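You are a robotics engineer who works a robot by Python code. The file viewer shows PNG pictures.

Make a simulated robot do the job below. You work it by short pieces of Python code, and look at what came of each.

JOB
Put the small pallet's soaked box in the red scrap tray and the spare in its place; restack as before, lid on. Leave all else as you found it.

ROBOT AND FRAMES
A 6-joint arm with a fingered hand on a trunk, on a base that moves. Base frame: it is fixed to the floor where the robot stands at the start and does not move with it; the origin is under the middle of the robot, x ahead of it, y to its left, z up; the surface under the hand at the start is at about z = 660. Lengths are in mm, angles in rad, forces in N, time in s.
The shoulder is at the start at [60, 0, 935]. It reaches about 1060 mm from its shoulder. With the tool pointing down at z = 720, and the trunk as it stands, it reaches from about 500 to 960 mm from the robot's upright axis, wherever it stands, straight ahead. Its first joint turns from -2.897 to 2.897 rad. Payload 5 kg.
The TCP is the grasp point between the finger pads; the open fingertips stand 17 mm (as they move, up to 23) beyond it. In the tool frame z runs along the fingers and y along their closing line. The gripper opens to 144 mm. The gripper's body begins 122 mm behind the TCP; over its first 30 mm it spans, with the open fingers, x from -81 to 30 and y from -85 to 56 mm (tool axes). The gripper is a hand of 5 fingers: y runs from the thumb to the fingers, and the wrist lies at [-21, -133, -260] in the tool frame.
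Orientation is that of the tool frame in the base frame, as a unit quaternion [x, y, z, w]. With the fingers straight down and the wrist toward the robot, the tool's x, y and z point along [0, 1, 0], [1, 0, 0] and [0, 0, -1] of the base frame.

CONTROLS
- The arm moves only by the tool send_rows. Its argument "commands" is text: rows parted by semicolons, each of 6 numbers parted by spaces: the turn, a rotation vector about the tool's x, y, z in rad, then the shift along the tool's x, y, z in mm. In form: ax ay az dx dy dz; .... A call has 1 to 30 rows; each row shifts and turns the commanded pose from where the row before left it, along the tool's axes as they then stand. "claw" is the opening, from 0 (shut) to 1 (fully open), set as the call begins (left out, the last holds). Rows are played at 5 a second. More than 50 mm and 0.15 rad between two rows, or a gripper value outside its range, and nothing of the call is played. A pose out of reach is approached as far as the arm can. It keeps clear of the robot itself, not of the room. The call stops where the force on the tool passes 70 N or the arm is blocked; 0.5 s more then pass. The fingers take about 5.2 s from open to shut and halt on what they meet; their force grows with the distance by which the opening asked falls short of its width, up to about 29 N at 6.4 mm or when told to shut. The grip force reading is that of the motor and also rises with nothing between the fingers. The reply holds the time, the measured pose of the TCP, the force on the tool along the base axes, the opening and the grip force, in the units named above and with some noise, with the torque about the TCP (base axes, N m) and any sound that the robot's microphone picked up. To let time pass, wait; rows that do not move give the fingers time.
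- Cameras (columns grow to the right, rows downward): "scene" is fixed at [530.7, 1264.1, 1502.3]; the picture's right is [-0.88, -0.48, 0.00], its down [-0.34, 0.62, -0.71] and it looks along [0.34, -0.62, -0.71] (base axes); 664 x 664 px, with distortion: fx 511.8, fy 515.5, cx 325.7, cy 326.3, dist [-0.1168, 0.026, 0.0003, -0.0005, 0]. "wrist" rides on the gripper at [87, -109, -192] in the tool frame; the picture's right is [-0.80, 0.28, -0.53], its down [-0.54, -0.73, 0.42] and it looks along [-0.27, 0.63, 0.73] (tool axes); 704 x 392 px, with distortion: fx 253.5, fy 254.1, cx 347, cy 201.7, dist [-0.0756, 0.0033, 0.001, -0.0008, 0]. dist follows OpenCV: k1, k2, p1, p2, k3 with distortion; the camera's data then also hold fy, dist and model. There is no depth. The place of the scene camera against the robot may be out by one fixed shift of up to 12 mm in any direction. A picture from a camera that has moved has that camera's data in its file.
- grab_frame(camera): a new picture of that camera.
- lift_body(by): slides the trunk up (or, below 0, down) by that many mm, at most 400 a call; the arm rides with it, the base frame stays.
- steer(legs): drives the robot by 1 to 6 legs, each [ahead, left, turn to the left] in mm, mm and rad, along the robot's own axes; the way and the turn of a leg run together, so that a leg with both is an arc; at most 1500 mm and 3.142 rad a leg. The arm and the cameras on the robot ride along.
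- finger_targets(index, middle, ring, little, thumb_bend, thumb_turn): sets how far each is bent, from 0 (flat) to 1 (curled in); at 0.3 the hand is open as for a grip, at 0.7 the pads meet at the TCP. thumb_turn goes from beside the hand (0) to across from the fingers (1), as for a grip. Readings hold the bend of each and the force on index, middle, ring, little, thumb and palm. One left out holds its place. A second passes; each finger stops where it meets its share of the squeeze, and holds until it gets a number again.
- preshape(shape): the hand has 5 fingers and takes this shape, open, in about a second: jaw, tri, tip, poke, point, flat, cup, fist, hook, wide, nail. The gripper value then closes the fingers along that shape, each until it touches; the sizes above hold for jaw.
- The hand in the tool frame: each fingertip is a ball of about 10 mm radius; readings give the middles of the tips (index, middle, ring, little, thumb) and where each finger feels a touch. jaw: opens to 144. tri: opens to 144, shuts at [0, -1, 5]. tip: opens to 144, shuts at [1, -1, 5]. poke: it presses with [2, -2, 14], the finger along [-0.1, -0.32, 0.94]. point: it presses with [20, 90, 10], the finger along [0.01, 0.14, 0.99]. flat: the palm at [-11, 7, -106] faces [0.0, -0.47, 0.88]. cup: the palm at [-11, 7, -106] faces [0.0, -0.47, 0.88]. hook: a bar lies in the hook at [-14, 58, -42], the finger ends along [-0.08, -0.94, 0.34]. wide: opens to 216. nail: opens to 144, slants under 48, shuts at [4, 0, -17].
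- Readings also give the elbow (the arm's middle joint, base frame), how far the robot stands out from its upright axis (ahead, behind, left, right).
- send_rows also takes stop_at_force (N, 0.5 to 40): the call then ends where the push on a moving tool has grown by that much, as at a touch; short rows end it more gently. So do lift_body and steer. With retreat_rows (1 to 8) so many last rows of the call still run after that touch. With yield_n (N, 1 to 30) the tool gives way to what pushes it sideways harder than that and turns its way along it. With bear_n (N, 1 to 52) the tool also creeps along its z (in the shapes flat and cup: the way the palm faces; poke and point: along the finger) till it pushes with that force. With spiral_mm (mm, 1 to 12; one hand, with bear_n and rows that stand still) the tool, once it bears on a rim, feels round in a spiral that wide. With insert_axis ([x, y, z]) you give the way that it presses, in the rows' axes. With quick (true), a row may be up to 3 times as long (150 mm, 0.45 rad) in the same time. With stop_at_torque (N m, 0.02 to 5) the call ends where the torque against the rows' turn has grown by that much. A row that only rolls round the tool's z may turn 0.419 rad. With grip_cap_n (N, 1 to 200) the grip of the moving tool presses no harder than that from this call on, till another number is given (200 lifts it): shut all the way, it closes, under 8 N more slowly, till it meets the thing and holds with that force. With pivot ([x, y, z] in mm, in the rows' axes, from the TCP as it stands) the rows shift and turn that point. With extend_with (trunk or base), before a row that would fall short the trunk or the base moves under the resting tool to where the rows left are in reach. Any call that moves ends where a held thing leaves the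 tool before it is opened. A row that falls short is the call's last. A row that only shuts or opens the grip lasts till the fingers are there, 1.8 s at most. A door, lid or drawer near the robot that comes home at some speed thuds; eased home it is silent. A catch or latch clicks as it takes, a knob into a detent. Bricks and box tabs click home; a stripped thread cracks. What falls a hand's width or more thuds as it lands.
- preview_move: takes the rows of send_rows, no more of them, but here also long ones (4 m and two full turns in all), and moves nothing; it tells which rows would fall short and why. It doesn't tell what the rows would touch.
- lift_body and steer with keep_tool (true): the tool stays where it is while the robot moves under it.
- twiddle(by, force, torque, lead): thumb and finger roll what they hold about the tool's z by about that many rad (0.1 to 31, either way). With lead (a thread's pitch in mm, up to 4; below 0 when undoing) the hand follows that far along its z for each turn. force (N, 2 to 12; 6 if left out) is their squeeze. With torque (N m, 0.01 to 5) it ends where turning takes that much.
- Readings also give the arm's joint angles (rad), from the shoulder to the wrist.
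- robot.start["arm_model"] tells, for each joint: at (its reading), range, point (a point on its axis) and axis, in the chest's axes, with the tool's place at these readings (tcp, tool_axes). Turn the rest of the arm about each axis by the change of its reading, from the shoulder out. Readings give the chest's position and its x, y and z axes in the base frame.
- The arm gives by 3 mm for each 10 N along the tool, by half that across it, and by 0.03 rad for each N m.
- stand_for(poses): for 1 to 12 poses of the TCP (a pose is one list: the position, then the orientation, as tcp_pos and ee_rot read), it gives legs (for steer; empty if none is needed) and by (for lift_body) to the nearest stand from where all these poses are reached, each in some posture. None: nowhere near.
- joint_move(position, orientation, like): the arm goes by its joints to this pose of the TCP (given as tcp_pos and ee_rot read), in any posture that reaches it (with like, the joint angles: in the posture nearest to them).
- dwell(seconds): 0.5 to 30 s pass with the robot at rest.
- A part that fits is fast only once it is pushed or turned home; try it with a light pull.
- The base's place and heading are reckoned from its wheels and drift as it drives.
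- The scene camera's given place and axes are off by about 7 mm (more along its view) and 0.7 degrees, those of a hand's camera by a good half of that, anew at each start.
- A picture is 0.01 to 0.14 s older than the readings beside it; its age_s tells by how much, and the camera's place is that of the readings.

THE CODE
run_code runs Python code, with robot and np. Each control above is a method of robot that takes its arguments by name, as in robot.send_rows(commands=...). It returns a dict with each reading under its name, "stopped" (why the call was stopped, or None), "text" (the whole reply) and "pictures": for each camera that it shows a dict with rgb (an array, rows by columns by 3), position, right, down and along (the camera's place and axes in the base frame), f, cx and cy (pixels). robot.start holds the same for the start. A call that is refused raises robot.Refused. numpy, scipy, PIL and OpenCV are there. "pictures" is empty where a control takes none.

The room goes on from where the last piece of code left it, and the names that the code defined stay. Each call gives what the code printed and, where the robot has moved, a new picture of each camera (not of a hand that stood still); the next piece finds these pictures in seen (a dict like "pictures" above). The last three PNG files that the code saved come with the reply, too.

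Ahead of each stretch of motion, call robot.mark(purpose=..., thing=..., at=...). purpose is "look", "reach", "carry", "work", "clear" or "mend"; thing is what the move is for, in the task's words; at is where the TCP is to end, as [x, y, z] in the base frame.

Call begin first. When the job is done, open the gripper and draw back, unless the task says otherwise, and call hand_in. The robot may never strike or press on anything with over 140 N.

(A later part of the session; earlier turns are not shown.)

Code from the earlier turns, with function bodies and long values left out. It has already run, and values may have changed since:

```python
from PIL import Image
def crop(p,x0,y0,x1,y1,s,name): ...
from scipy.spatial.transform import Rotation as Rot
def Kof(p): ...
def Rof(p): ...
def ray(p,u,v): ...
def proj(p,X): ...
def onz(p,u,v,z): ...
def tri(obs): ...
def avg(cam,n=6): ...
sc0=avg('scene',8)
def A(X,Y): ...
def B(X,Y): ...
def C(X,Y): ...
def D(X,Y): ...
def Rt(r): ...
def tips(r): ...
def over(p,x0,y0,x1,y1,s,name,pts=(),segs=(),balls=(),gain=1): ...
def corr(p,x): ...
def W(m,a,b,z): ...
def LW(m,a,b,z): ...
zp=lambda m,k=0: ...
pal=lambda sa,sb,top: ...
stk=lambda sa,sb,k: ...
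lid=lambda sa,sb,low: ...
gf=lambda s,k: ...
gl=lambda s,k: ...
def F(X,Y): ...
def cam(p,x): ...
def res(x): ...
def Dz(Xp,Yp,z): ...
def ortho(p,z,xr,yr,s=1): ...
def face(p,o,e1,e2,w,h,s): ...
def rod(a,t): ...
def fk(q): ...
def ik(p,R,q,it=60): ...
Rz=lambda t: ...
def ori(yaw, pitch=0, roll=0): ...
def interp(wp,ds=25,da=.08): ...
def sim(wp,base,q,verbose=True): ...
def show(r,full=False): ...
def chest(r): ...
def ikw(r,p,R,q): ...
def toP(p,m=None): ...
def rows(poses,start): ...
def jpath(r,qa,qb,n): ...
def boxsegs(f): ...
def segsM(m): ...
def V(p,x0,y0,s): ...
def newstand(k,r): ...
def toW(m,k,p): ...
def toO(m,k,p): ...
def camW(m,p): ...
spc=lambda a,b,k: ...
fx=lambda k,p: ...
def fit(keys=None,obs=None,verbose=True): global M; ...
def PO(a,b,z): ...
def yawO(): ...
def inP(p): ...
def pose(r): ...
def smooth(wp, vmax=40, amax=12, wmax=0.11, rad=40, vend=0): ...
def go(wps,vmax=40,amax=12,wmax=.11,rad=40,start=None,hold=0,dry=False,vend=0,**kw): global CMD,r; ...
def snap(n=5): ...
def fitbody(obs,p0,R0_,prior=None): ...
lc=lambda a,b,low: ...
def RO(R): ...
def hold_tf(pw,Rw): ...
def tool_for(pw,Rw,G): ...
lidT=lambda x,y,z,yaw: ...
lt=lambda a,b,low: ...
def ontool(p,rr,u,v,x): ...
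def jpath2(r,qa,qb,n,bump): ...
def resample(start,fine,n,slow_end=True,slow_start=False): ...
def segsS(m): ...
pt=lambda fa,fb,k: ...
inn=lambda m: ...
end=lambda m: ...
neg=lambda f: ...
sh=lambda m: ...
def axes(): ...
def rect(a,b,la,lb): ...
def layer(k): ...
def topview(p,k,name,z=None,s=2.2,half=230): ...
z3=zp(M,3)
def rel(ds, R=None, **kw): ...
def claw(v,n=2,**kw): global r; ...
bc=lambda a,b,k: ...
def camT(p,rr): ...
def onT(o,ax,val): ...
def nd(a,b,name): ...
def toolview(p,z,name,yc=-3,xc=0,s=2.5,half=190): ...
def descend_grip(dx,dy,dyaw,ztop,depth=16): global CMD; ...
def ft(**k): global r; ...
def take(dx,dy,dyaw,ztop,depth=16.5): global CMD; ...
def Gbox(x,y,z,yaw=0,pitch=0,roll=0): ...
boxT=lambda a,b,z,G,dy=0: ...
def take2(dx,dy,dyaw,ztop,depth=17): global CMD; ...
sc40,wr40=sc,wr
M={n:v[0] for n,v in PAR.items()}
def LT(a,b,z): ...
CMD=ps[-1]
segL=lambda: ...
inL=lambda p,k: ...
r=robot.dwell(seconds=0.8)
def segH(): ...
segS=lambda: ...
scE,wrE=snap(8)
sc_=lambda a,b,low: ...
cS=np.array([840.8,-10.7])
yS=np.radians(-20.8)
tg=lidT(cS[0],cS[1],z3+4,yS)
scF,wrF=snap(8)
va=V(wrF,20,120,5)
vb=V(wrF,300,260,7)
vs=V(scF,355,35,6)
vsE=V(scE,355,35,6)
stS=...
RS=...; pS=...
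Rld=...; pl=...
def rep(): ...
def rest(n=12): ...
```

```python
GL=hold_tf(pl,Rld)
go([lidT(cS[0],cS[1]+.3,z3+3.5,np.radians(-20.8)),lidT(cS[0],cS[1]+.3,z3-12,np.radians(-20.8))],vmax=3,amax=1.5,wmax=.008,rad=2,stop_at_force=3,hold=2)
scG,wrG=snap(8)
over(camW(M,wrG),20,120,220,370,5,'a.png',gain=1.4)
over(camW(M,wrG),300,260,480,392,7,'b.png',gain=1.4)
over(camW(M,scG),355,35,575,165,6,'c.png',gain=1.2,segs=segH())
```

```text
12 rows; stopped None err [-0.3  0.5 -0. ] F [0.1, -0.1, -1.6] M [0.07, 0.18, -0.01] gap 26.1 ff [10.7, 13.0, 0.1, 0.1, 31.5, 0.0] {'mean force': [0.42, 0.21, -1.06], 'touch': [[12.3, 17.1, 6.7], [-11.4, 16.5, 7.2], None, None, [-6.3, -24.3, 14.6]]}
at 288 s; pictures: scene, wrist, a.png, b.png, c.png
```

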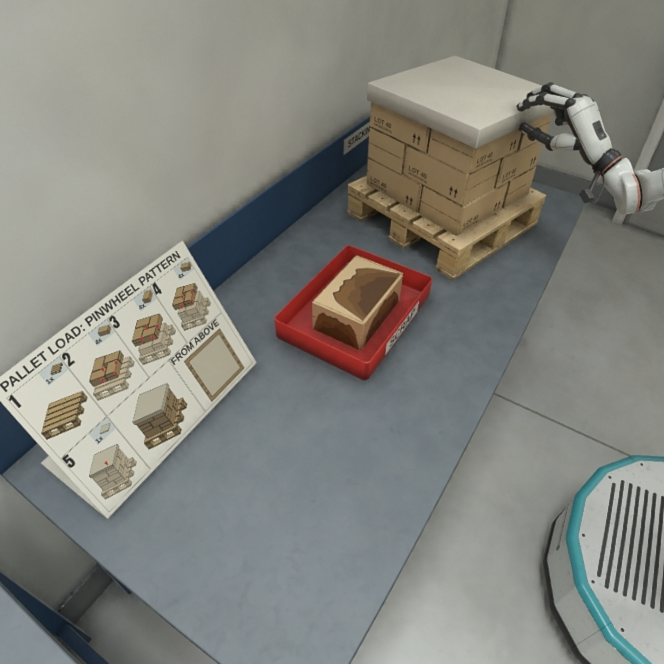

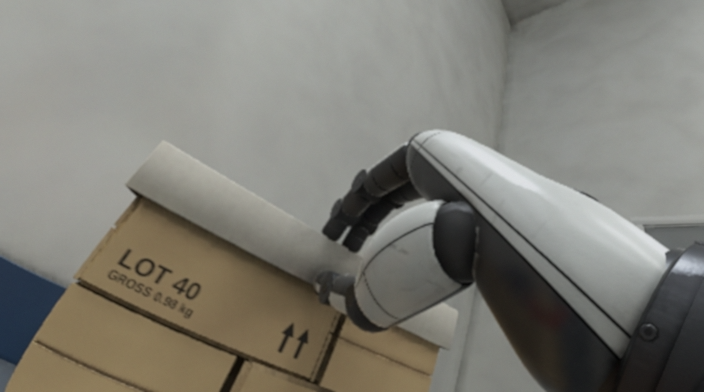

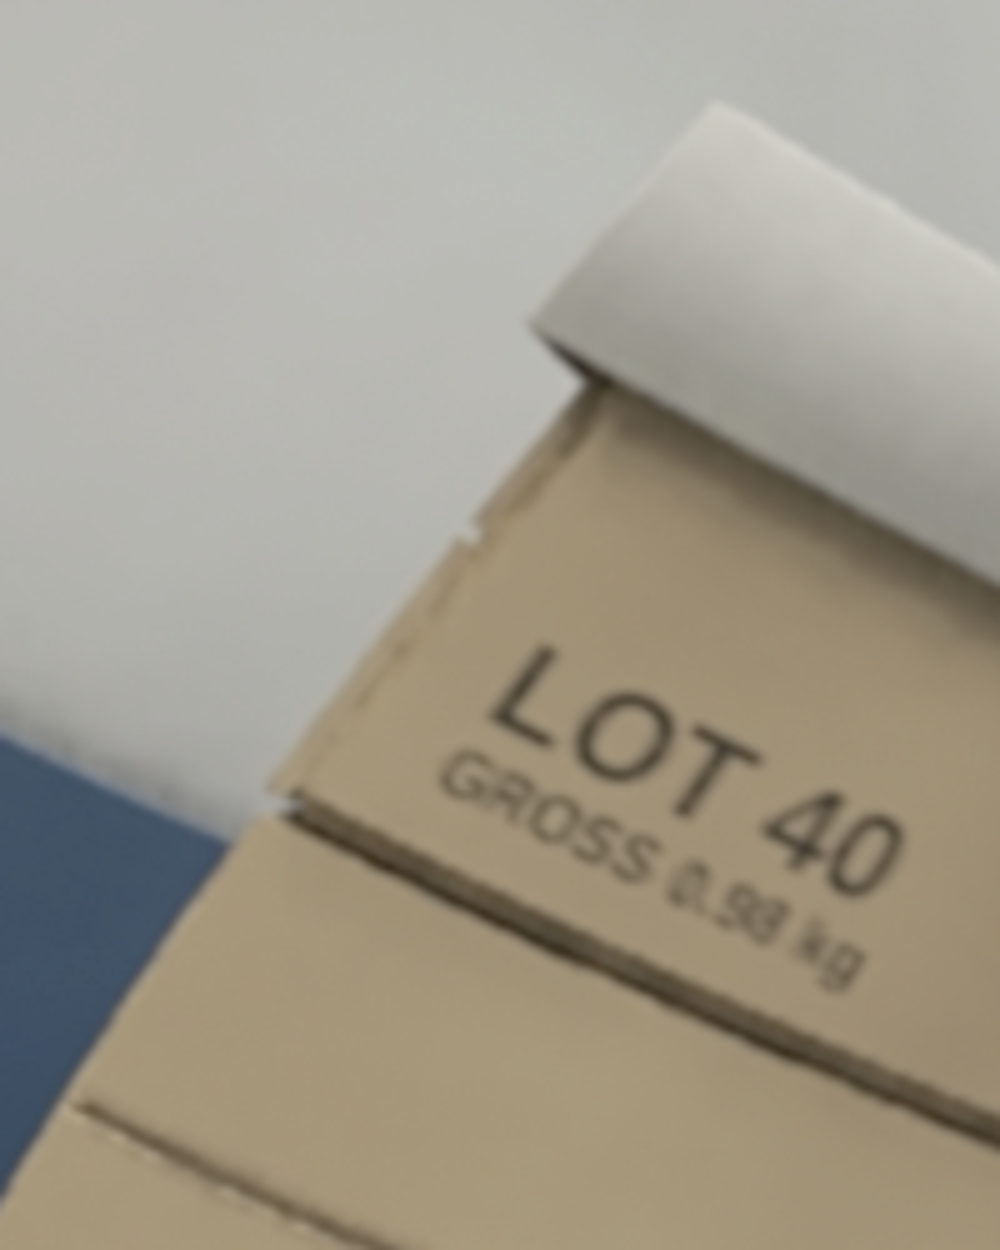

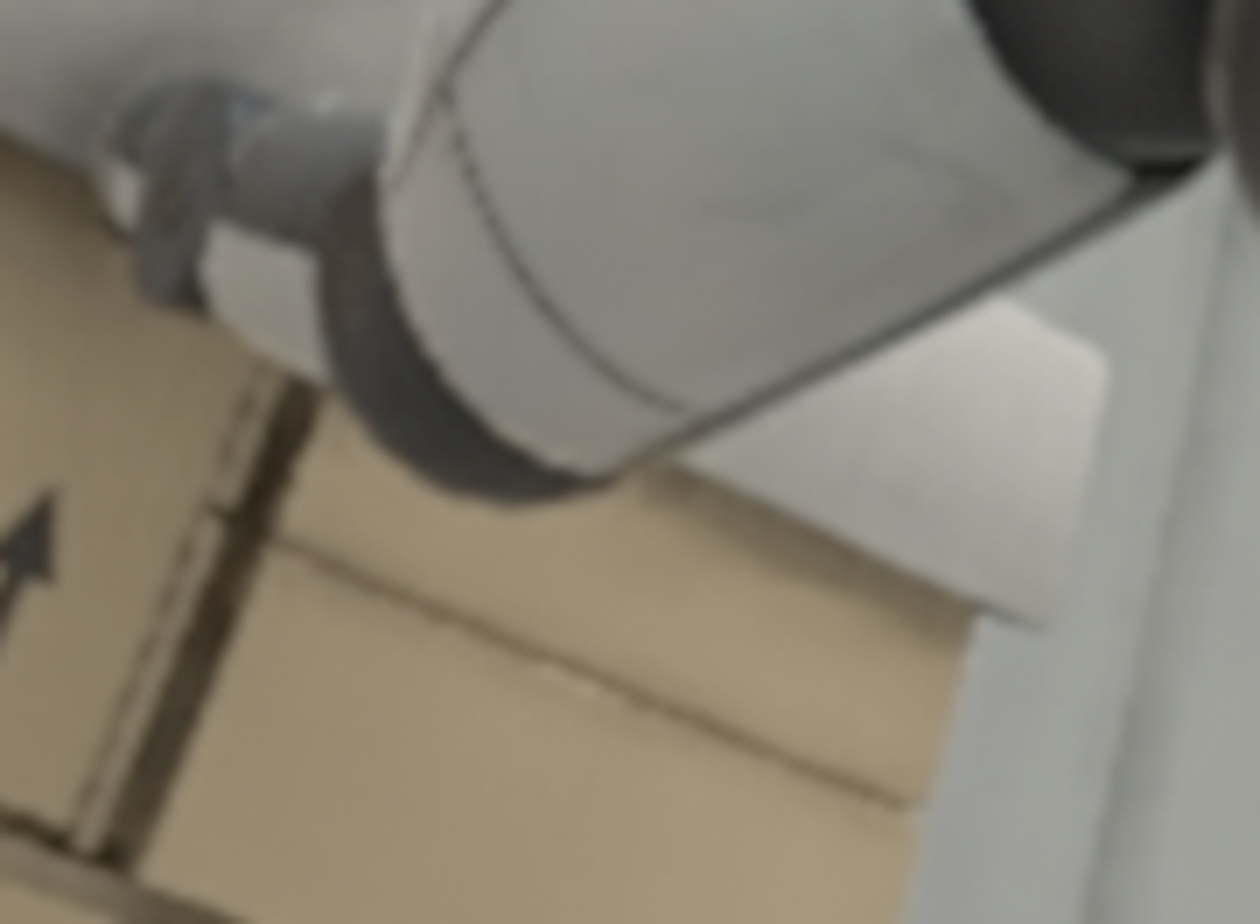

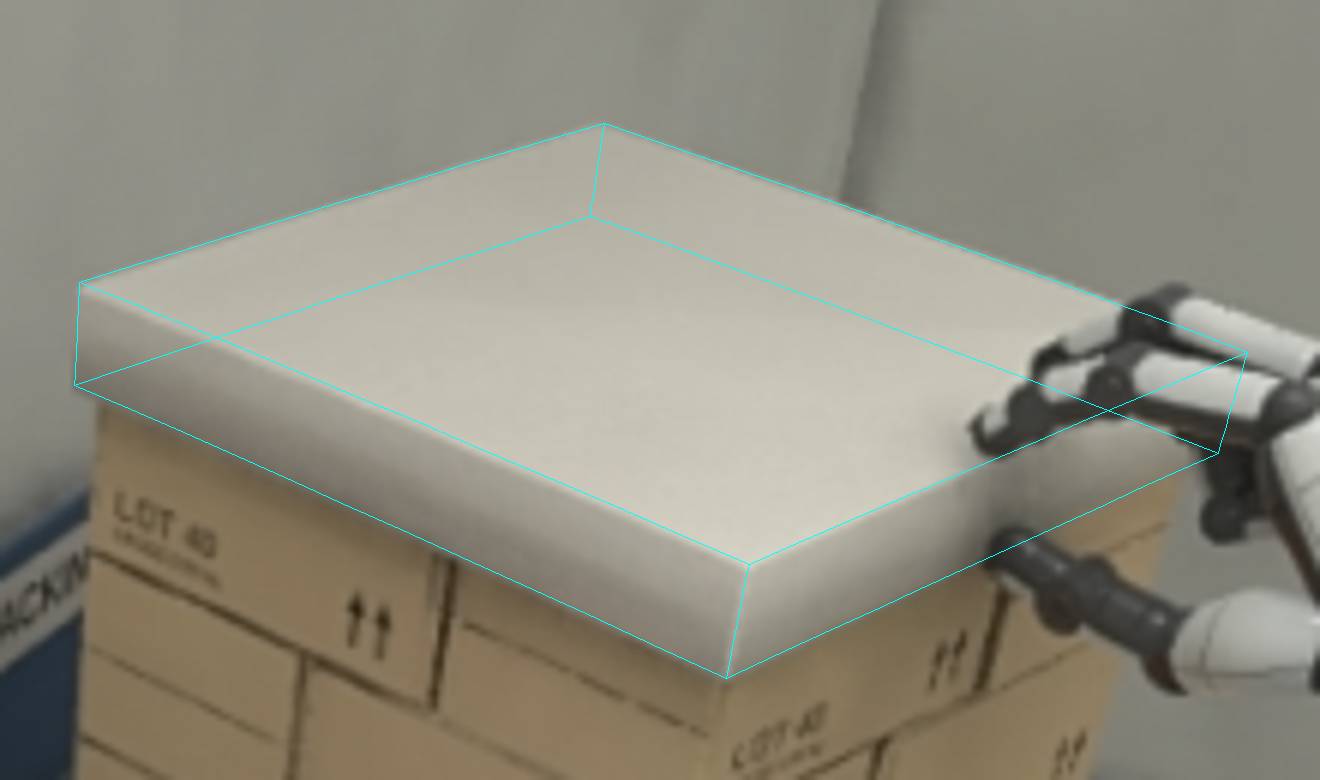

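```python
go([lidT(cS[0],cS[1]+.3,973.5,np.radians(-20.6))],vmax=4,amax=1.5,wmax=.008,rad=2,stop_at_force=4,hold=2)
print(inP(r['tcp_pos']))
scH,wrH=snap(8)
segO=lambda:boxsegs(lambda a,b,k:lid(a,b,k)(M))
over(camW(M,scH),355,35,575,165,6,'c.png',gain=1.2,segs=segO())
over(camW(M,wrH),0,0,704,392,2,'b.png',segs=segO()+segS(),gain=1.3)
```

```text
12 rows; stopped None err [-1.9  0.2  2.4] F [1.1, 0.4, 0.2] M [0.03, 0.11, -0.02] gap 26.2 ff [11.5, 13.3, 0.1, 0.1, 31.0, 0.0] {'mean force': [0.05, 0.68, 0.08], 'touch': [[12.6, 17.4, 7.6], [-11.7, 16.7, 7.6], None, None, [-5.9, -25.0, 14.8]]}
[-177.3   -2.4 1004.7]
at 290 s; pictures: scene, wrist, c.png, b.png
```

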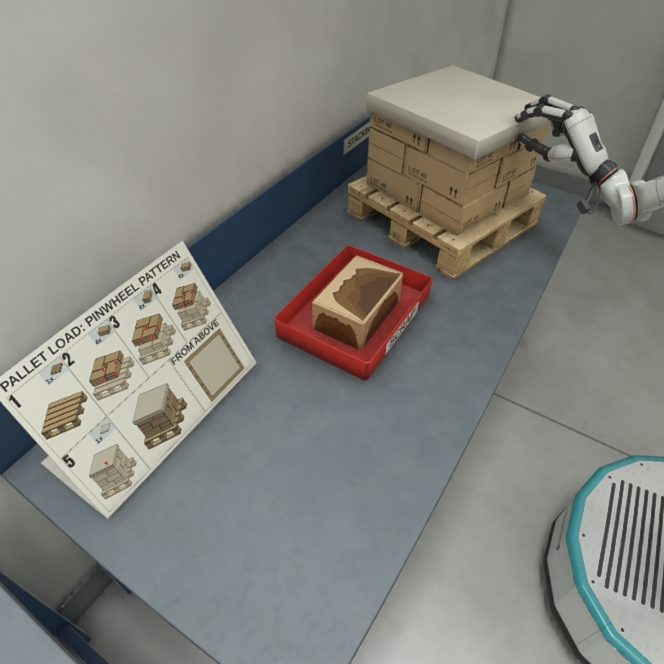

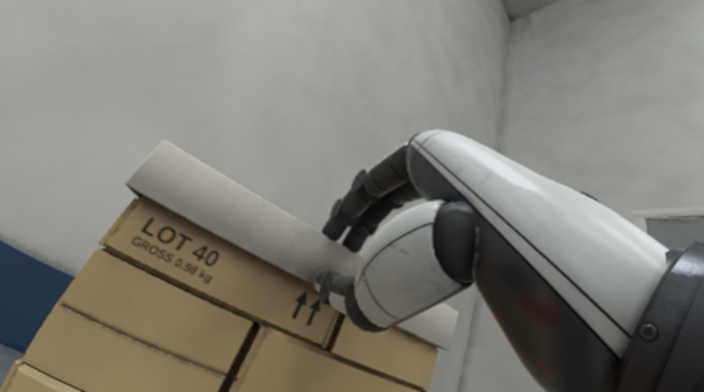

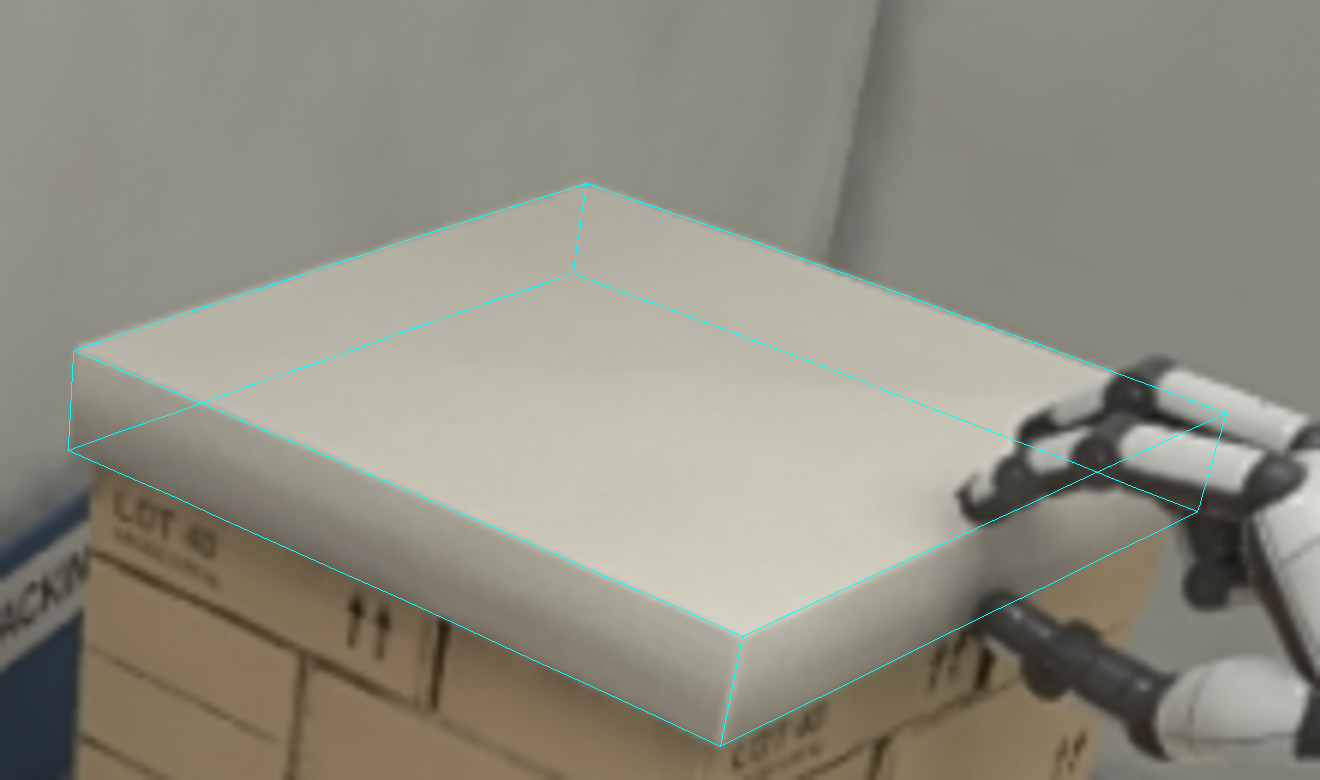

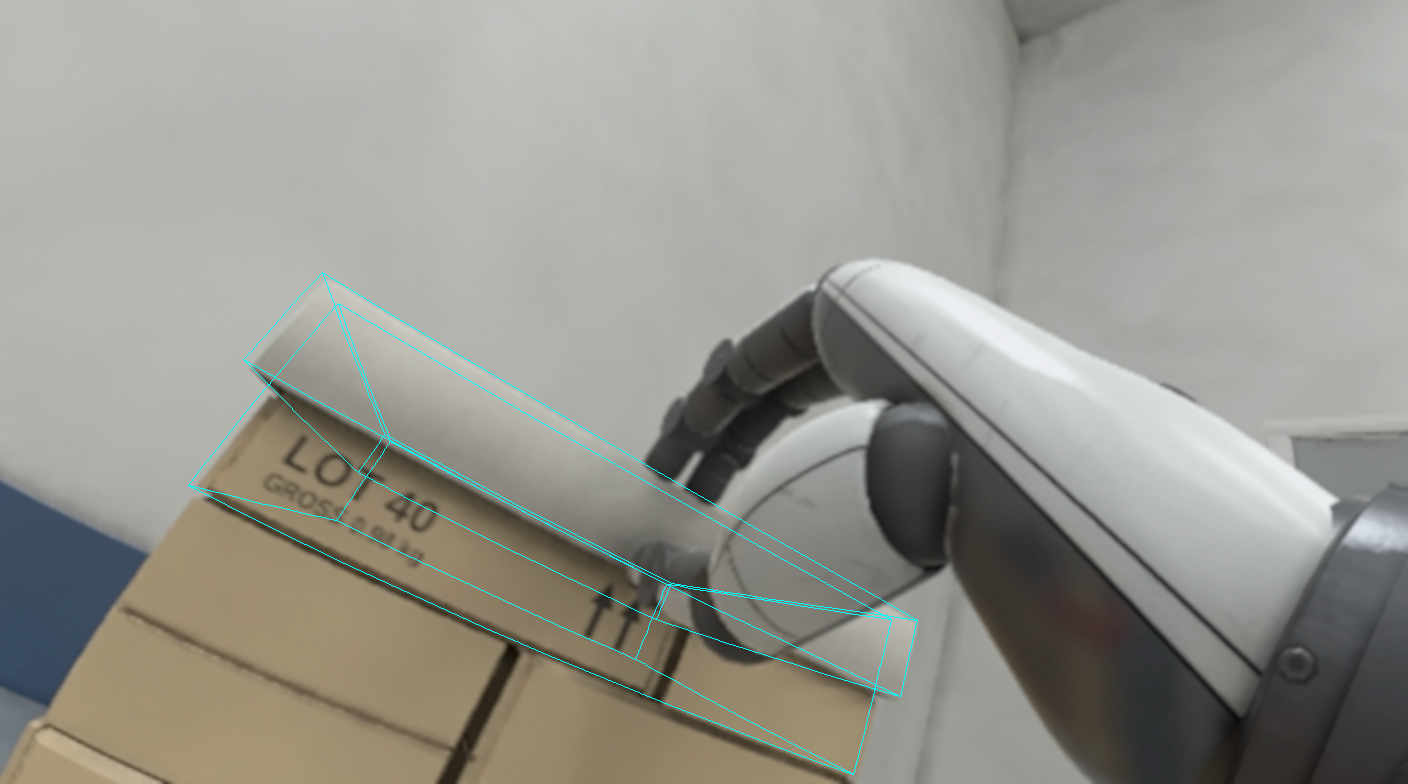

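```python
p_,R_=CMD; E_=Rz(yawO())
pe=p_+E_@np.array([-150,0,35])
robot.mark(purpose='clear',thing='lid',at=[float(v) for v in pe])
claw(.5,2)
if max(r['finger forces'])<.6:
    rel([(-30,0,0),(-150,0,35)],vmax=28,amax=7,rad=20,claw=1.0)
show(r)
scI,wrI=snap(8)
over(camW(M,scI),330,40,590,300,4,'a.png')
over(camW(M,sc0),330,40,590,300,4,'b.png')
a=scI['rgb'].astype(float);b=sc0['rgb'].astype(float); d=np.abs(a*np.median(b)/np.median(a)-b).sum(2); Image.fromarray(np.clip(d*3,0,255).astype(np.uint8)).resize((1328,1328)).save('c.png')
```

```text
claw 0.5 tcp [-177.4   -2.6 1002.9] gap 70.4 grip 0.0 ff [0.1, 0.0, 0.1, 0.1, 0.0, 0.1] meanF [0.14, 0.13, 0.55] M [0.0, -0.01, -0.01] touch None None
10 rows; stopped None err [-2.3 -0.1 -0. ] F [0.1, -0.7, -0.2] M [0.0, 0.0, 0.01] gap 137.1 ff [0.1, 0.1, 0.0, 0.0, 0.0, 0.0] {}
{'stopped': None, 'time_s': 295.2, 'tcp_pos': [533.6, 94.6, 1037.3], 'ee_rot': [0.653, 0.439, 0.359, 0.503], 'force': [0.1, -0.7, -0.2], 'moment': [0.0, 0.0, 0.01], 'finger_gap': 137.1, 'grip_force': 0.0, 'finger forces': [0.1, 0.1, 0.0, 0.0, 0.0, 0.0], 'joint angles': [0.82, 0.241, 0.0, 2.239, 0.08, -1.641, 0.794], 'robot x, y, heading': [-77.2, 477.3, -0.005], 'chest position': [-75.2, 474.3, 936.0]}
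{"joints allow a turn about the tool's z of": [2.443, -3.316]}
at 297 s; pictures: scene, wrist, a.png, b.png, c.png
```

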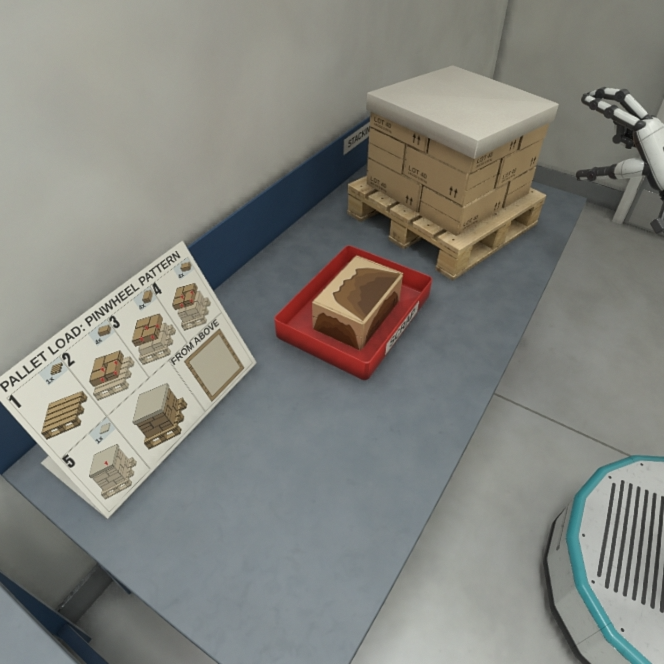

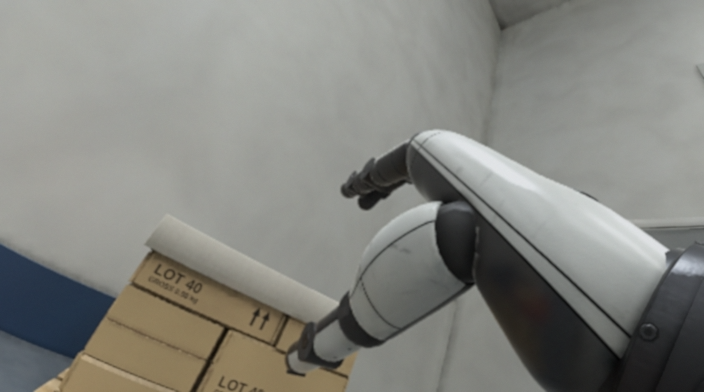

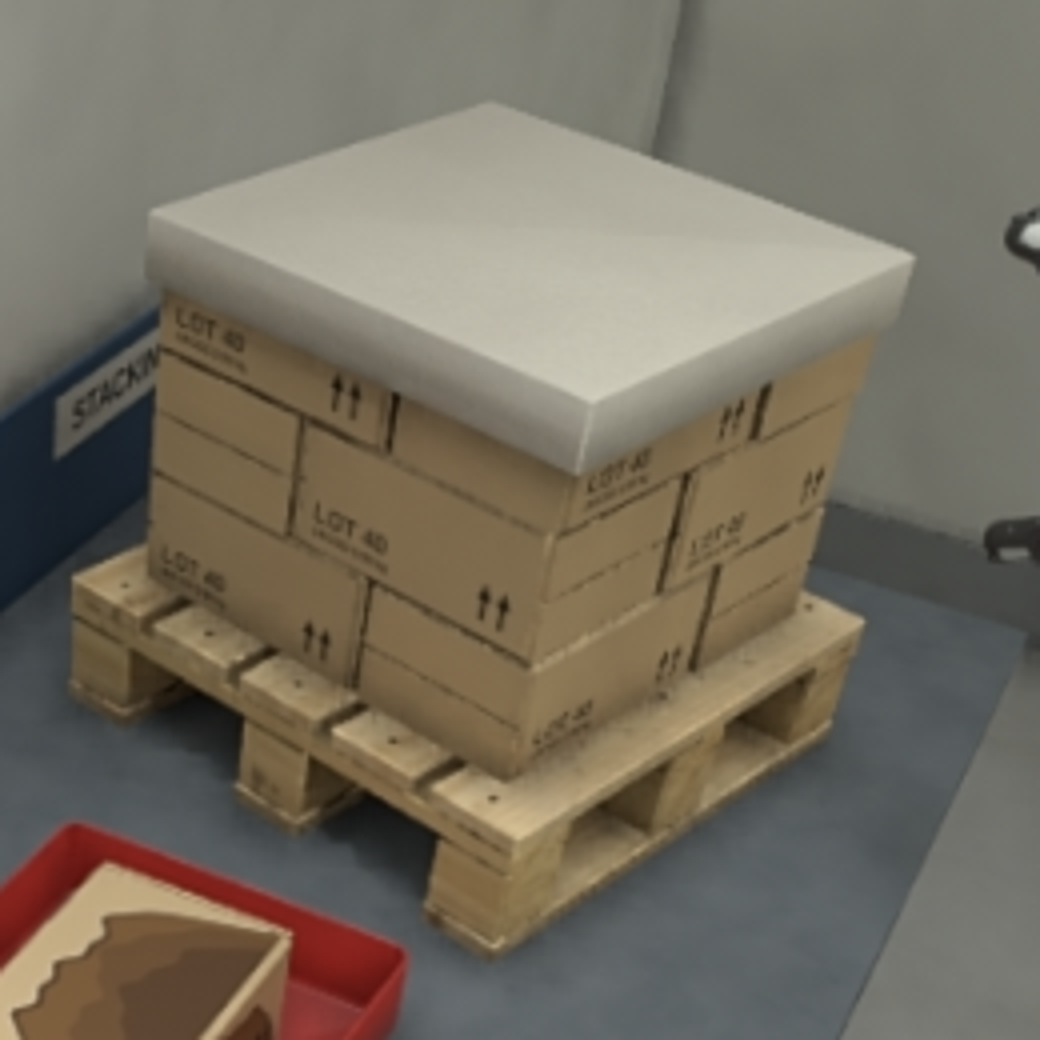

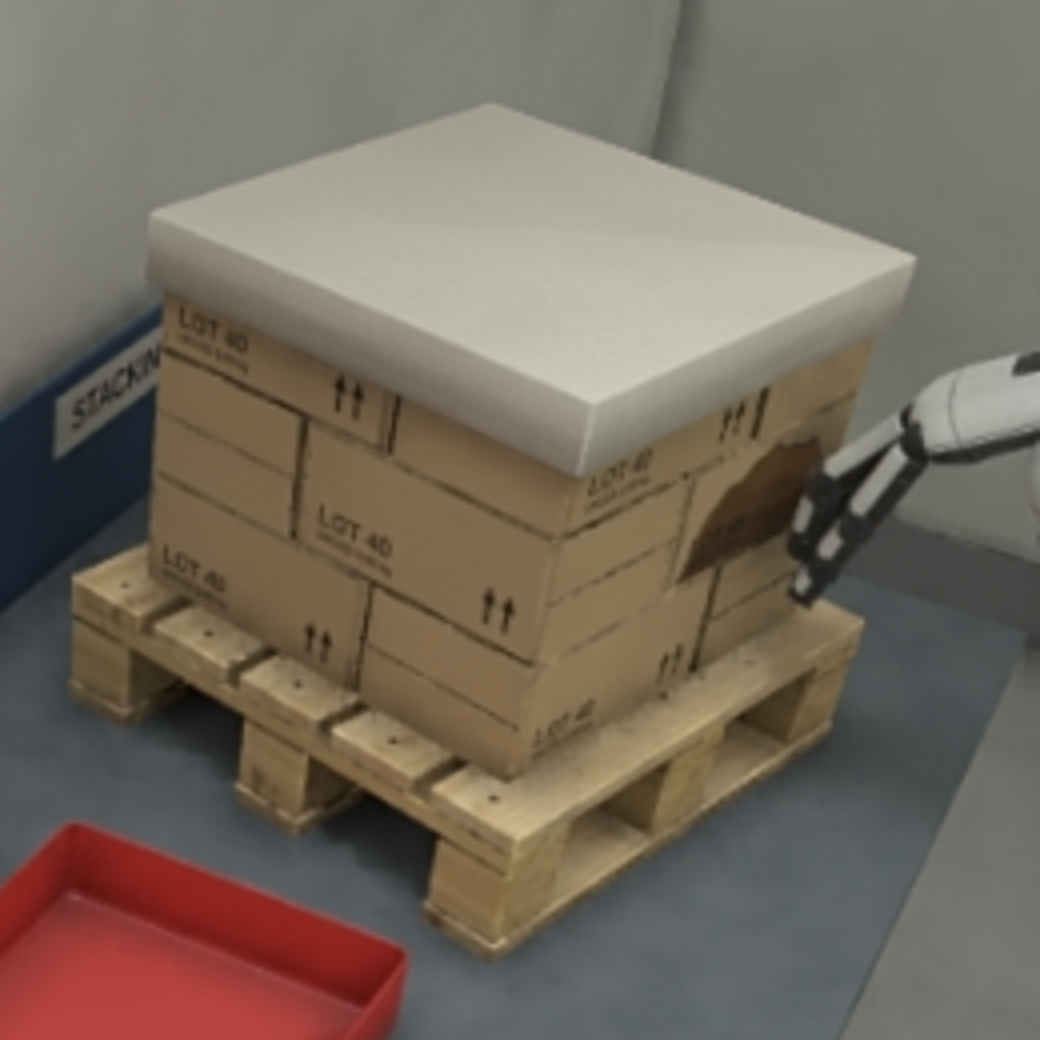

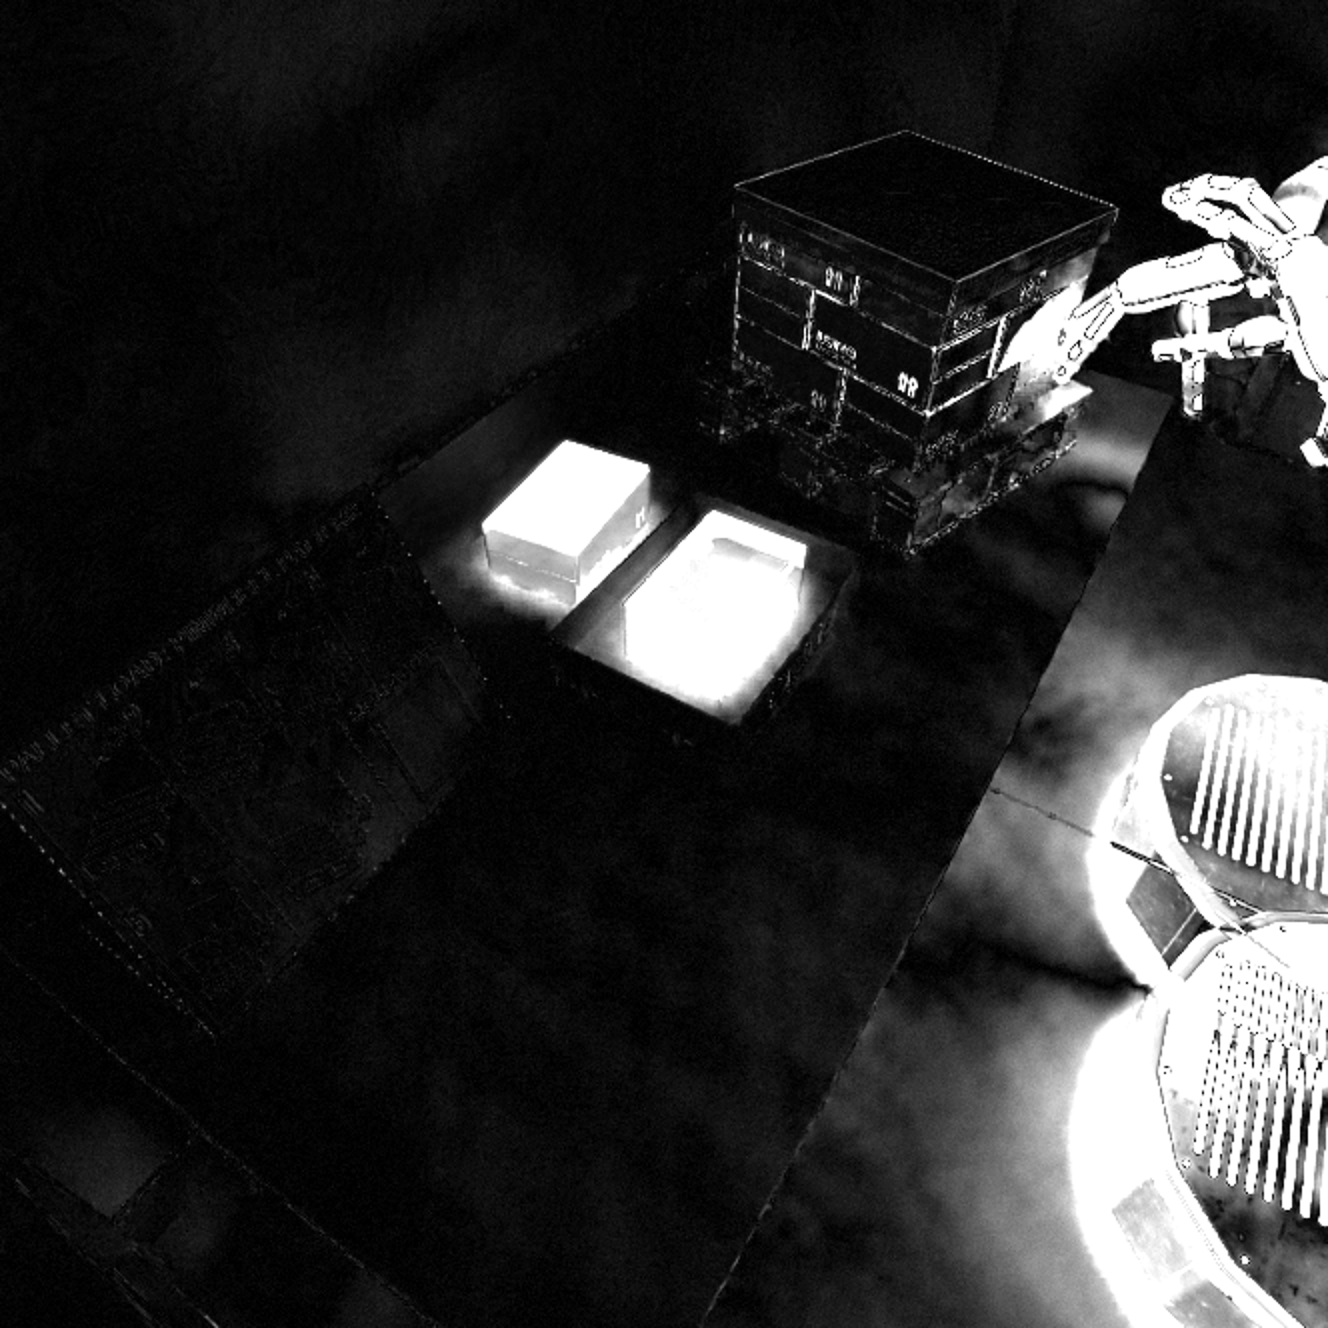

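Request:
hand_in()

```text
Handed in.
```

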